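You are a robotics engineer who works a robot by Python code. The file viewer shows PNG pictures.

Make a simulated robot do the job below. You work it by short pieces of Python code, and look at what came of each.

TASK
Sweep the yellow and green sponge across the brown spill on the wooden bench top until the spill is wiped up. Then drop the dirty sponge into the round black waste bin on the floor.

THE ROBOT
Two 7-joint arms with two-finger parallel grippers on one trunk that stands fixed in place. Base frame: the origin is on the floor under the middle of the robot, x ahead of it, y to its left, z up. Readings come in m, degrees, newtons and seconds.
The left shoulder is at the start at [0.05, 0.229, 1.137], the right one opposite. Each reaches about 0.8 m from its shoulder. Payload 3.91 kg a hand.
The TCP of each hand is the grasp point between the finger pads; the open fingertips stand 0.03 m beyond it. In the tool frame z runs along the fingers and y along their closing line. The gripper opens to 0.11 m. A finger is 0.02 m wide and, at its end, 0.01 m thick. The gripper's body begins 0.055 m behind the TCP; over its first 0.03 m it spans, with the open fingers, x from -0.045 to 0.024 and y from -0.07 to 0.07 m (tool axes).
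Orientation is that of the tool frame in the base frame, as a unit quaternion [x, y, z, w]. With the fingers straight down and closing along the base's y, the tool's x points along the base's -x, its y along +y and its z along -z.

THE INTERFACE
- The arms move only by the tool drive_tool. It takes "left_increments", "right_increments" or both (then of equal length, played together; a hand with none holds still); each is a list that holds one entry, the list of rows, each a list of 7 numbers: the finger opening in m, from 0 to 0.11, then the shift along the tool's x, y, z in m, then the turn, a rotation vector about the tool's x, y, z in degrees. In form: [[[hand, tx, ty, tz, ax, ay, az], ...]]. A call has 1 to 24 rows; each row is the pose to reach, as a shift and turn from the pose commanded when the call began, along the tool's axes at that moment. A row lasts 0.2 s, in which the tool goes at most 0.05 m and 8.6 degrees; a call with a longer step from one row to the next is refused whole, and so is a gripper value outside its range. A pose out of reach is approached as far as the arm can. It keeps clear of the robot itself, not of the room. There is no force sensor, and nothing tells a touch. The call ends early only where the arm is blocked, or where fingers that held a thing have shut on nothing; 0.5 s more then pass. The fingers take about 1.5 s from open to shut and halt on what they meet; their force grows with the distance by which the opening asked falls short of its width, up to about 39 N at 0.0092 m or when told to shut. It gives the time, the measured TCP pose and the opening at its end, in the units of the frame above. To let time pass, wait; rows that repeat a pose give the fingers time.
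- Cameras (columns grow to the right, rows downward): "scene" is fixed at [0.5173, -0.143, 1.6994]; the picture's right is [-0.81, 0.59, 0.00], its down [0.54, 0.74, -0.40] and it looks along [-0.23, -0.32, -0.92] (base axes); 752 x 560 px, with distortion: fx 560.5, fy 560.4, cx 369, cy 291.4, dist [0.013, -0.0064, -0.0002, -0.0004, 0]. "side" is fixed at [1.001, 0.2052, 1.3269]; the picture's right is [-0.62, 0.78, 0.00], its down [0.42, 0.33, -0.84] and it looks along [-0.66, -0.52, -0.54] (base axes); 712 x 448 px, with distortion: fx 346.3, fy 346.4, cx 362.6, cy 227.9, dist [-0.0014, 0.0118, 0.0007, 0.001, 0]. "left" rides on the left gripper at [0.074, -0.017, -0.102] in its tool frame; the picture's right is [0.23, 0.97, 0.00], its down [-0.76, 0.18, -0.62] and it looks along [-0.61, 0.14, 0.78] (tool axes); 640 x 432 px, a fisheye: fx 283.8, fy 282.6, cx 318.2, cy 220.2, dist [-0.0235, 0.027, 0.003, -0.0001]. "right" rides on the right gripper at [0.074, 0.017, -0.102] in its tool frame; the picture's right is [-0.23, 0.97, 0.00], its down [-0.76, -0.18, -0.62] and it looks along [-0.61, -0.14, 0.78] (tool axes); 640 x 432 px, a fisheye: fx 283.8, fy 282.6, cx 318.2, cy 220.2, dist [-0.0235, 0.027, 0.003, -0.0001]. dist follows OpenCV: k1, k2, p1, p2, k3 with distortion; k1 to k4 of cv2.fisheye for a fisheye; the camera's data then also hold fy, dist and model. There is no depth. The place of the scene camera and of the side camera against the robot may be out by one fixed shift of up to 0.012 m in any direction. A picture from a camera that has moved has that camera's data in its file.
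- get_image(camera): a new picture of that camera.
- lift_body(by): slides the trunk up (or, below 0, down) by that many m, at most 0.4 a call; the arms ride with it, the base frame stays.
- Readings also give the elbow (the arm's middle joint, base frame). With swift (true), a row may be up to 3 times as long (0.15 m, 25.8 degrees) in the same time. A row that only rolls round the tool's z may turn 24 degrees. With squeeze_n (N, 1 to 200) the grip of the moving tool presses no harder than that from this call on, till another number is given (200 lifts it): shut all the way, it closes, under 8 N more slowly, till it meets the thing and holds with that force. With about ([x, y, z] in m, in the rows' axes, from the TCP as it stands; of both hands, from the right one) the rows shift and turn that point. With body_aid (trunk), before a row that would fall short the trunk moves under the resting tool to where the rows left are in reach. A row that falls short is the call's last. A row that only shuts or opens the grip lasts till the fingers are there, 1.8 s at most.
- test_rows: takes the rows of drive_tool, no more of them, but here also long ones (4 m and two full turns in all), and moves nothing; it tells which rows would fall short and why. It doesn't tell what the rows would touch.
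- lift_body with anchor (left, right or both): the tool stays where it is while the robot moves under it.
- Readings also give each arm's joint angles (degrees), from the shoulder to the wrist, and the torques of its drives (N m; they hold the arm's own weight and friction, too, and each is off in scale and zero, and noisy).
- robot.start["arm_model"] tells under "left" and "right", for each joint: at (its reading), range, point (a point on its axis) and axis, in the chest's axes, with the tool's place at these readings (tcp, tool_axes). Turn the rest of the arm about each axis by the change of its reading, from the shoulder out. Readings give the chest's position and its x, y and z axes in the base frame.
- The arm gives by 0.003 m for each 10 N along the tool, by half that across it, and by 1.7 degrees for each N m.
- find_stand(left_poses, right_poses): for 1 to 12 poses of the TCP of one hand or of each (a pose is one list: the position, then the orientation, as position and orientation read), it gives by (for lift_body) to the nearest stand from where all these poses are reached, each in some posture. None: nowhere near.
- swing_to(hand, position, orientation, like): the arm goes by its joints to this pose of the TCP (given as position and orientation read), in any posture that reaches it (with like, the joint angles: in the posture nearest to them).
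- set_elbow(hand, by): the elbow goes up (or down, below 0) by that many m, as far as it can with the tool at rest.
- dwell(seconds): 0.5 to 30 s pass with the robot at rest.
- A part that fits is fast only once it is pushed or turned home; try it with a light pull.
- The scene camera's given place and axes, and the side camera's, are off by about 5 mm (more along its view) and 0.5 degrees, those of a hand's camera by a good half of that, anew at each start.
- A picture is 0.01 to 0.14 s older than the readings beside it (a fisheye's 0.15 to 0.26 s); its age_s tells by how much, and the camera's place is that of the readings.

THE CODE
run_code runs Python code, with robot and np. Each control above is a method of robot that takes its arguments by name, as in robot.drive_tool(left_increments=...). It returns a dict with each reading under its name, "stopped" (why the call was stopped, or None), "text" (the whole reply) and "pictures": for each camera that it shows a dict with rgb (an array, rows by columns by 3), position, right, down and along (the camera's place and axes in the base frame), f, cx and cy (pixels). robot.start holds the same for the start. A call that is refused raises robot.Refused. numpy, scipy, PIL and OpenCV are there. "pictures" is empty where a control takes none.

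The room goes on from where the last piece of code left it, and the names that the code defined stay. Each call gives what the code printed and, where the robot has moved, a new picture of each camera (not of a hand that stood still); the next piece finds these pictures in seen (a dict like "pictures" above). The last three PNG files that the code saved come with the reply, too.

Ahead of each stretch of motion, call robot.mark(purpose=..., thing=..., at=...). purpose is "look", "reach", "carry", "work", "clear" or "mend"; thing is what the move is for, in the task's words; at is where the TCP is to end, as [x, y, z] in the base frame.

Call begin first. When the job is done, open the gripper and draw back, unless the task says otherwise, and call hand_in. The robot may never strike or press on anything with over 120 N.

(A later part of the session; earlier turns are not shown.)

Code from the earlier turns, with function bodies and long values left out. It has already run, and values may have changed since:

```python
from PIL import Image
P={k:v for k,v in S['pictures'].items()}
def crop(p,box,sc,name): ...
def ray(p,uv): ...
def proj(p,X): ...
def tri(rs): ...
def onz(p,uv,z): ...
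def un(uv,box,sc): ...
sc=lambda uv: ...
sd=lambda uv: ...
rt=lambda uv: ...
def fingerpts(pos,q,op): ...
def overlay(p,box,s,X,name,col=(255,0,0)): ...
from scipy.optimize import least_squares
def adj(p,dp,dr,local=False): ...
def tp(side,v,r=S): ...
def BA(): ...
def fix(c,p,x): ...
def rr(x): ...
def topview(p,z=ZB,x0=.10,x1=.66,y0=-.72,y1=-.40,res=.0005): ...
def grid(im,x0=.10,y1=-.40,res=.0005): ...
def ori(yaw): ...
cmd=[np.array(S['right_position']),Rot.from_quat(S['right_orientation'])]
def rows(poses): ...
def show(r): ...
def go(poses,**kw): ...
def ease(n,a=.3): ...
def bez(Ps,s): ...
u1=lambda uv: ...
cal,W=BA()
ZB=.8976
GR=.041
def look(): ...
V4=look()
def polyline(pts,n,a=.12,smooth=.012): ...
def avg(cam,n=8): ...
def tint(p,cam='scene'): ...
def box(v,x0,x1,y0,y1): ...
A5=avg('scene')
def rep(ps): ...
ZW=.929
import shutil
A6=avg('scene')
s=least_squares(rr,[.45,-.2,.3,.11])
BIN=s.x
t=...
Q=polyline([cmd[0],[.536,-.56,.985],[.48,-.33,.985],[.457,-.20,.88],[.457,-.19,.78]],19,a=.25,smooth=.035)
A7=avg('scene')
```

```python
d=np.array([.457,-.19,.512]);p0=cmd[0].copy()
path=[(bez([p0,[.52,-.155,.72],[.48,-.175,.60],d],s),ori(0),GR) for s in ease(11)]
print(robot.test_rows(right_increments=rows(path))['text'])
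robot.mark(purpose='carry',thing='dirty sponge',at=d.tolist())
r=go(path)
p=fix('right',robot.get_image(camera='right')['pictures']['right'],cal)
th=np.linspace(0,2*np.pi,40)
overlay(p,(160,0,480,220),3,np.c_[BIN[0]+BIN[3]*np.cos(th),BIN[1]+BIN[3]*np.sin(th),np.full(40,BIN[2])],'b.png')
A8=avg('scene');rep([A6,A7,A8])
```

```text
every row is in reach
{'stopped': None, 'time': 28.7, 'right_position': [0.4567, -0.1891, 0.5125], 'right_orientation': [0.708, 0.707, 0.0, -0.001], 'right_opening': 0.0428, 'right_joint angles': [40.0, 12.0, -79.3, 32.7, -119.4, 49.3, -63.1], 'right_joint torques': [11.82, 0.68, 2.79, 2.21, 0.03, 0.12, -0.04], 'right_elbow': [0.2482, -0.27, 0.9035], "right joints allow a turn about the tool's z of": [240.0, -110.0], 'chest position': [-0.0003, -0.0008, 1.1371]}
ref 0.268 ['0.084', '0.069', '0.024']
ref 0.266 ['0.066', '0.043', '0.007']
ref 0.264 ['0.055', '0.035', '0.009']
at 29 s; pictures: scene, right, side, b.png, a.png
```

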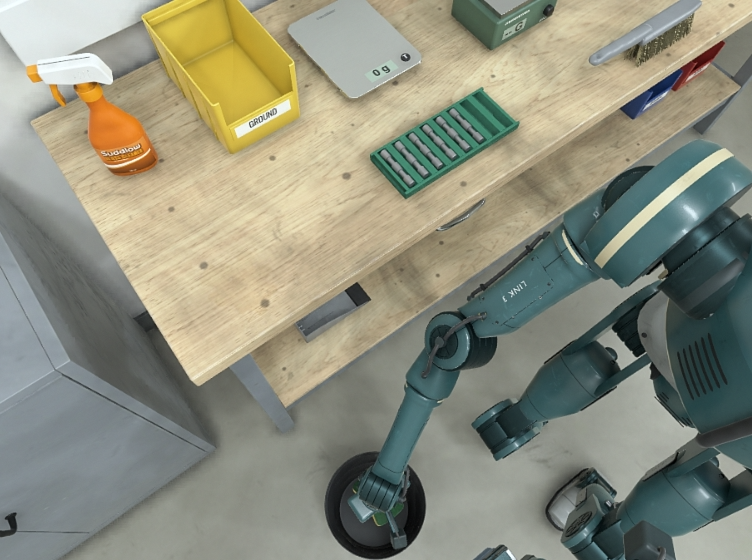

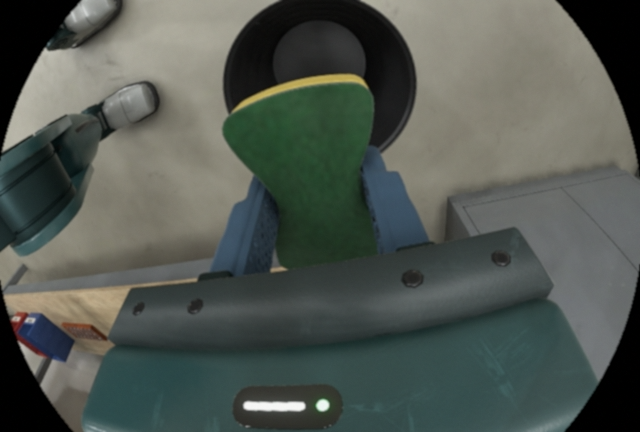

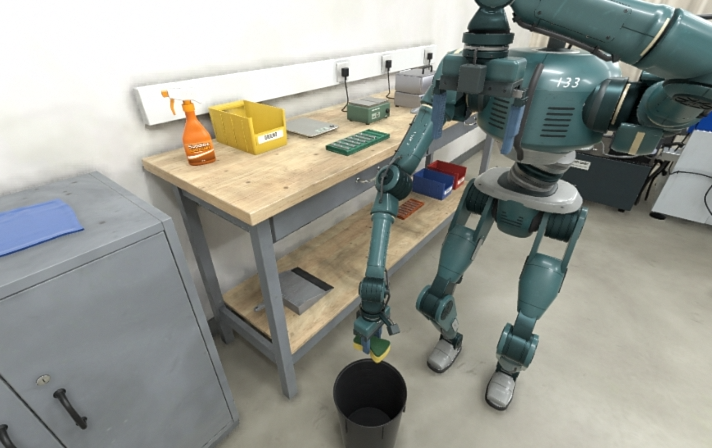

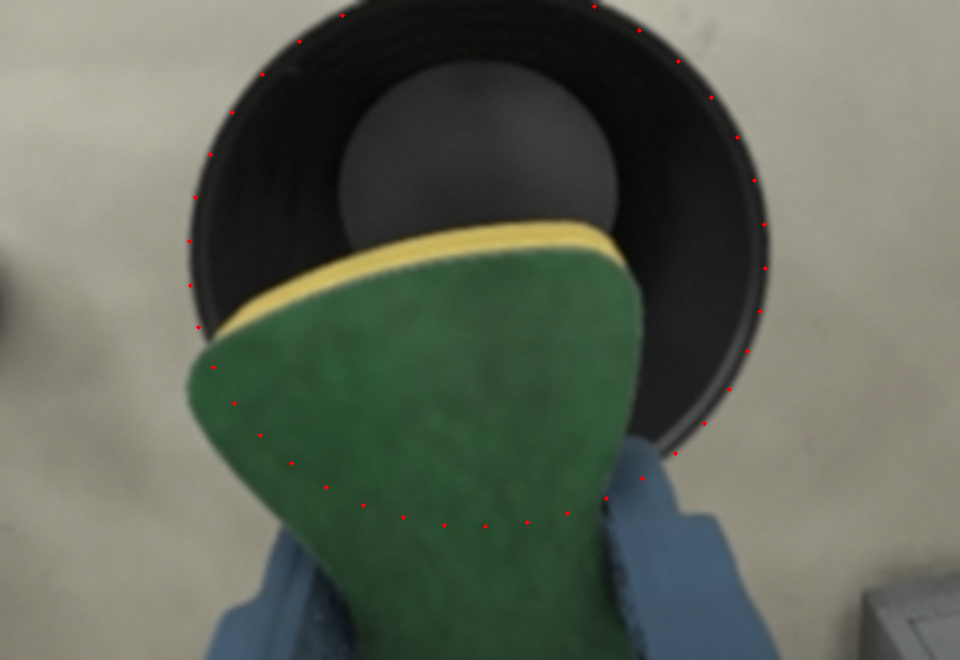

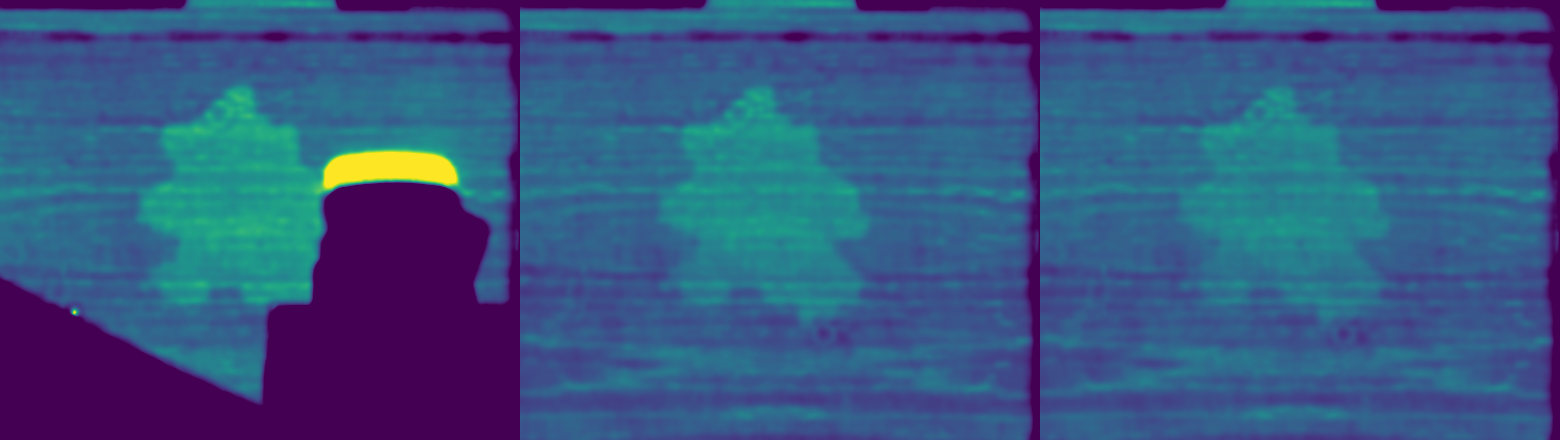

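```python
e=np.array([.52,-.15,.70]);p0=cmd[0].copy()
robot.mark(purpose='clear',thing='dirty sponge',at=e.tolist())
r=go([(p0,ori(0),.11)]+[(p0+(e-p0)*s,ori(0),.11) for s in ease(7)])
A9=avg('scene');rep([A7,A8,A9])
crop(A9,(300,430,450,560),5,'b.png')
```

```text
{'stopped': None, 'time': 31.5, 'right_position': [0.5197, -0.1495, 0.7004], 'right_orientation': [0.708, 0.707, 0.0, -0.001], 'right_opening': 0.11, 'right_joint angles': [56.0, 22.7, -78.0, 64.8, -117.7, 75.1, -47.6], 'right_joint torques': [13.96, -0.28, 5.57, 2.36, 0.1, 0.1, -0.07], 'right_elbow': [0.2967, -0.3295, 0.9754], "right joints allow a turn about the tool's z of": [240.0, -120.0], 'chest position': [-0.0003, -0.0008, 1.1371]}
ref 0.266 ['0.066', '0.043', '0.007']
ref 0.264 ['0.055', '0.035', '0.009']
ref 0.265 ['0.045', '0.025', '0.009']
at 31 s; pictures: scene, right, side, a.png, b.png
```

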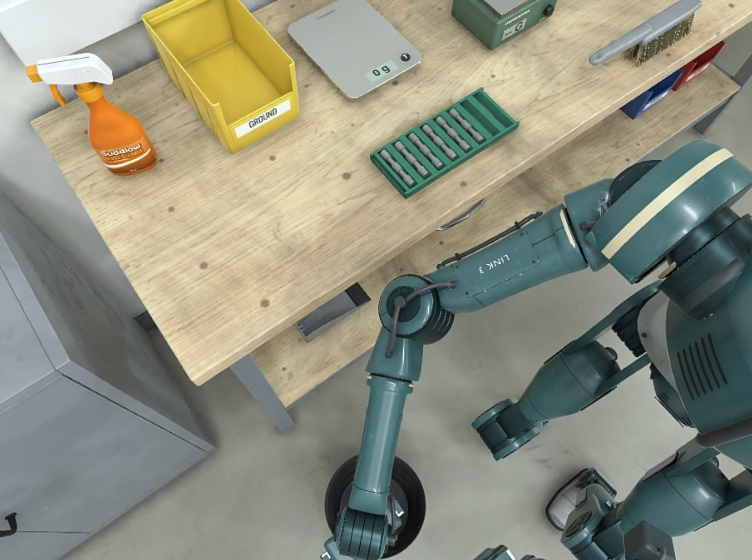

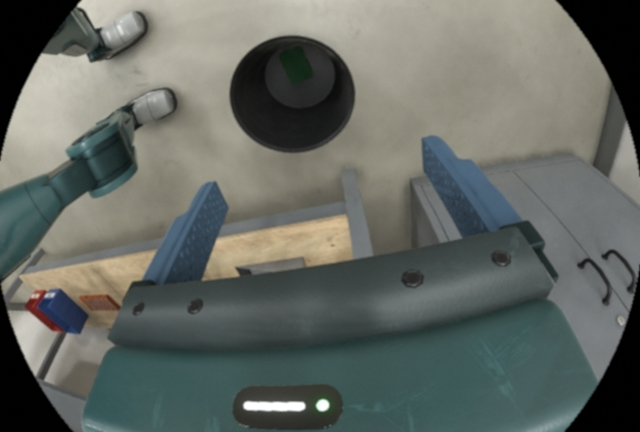

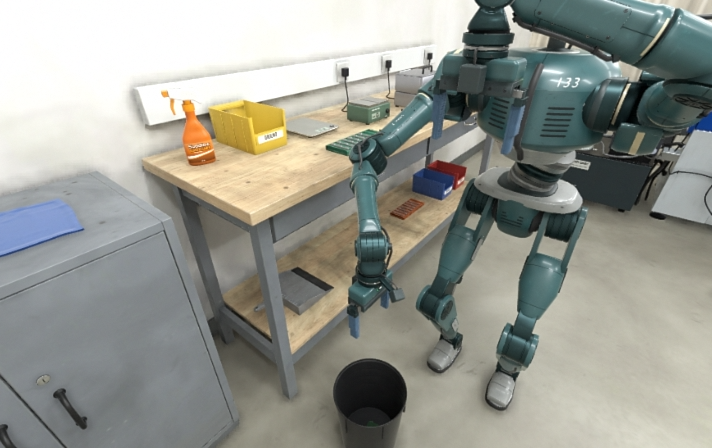

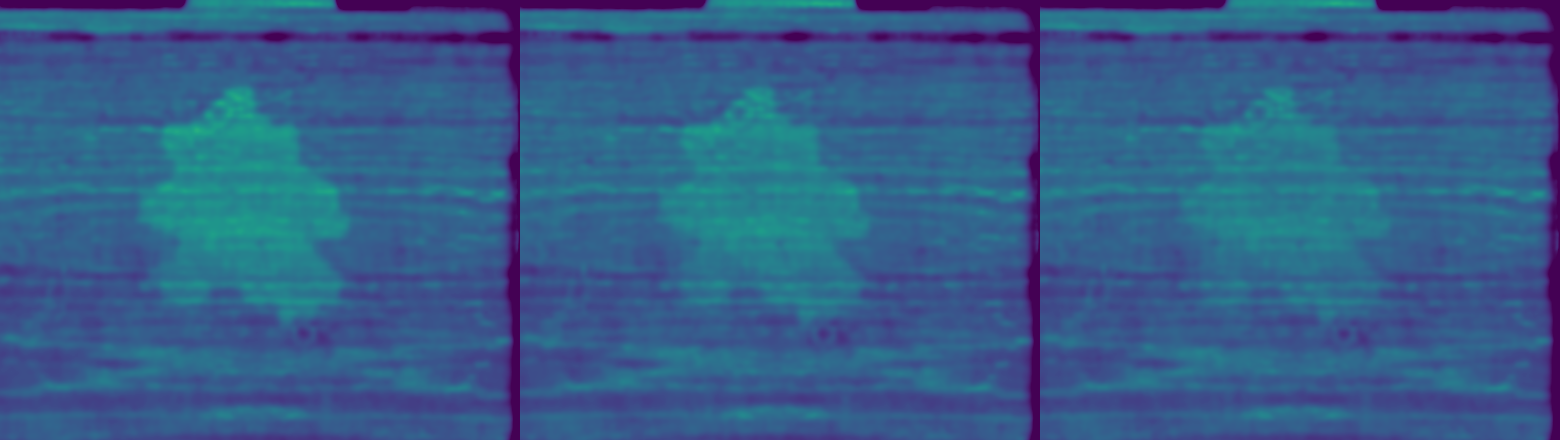

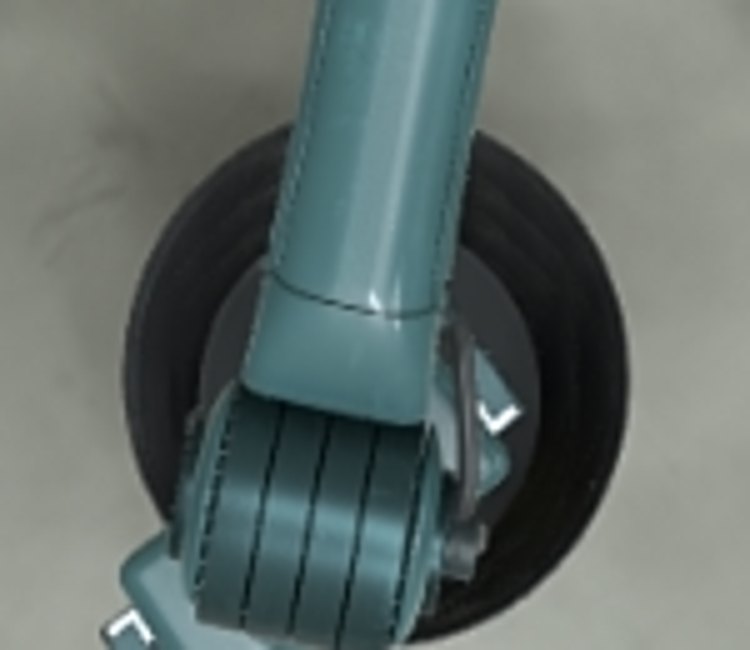

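Request:
hand_in()

```text
Handed in.
```

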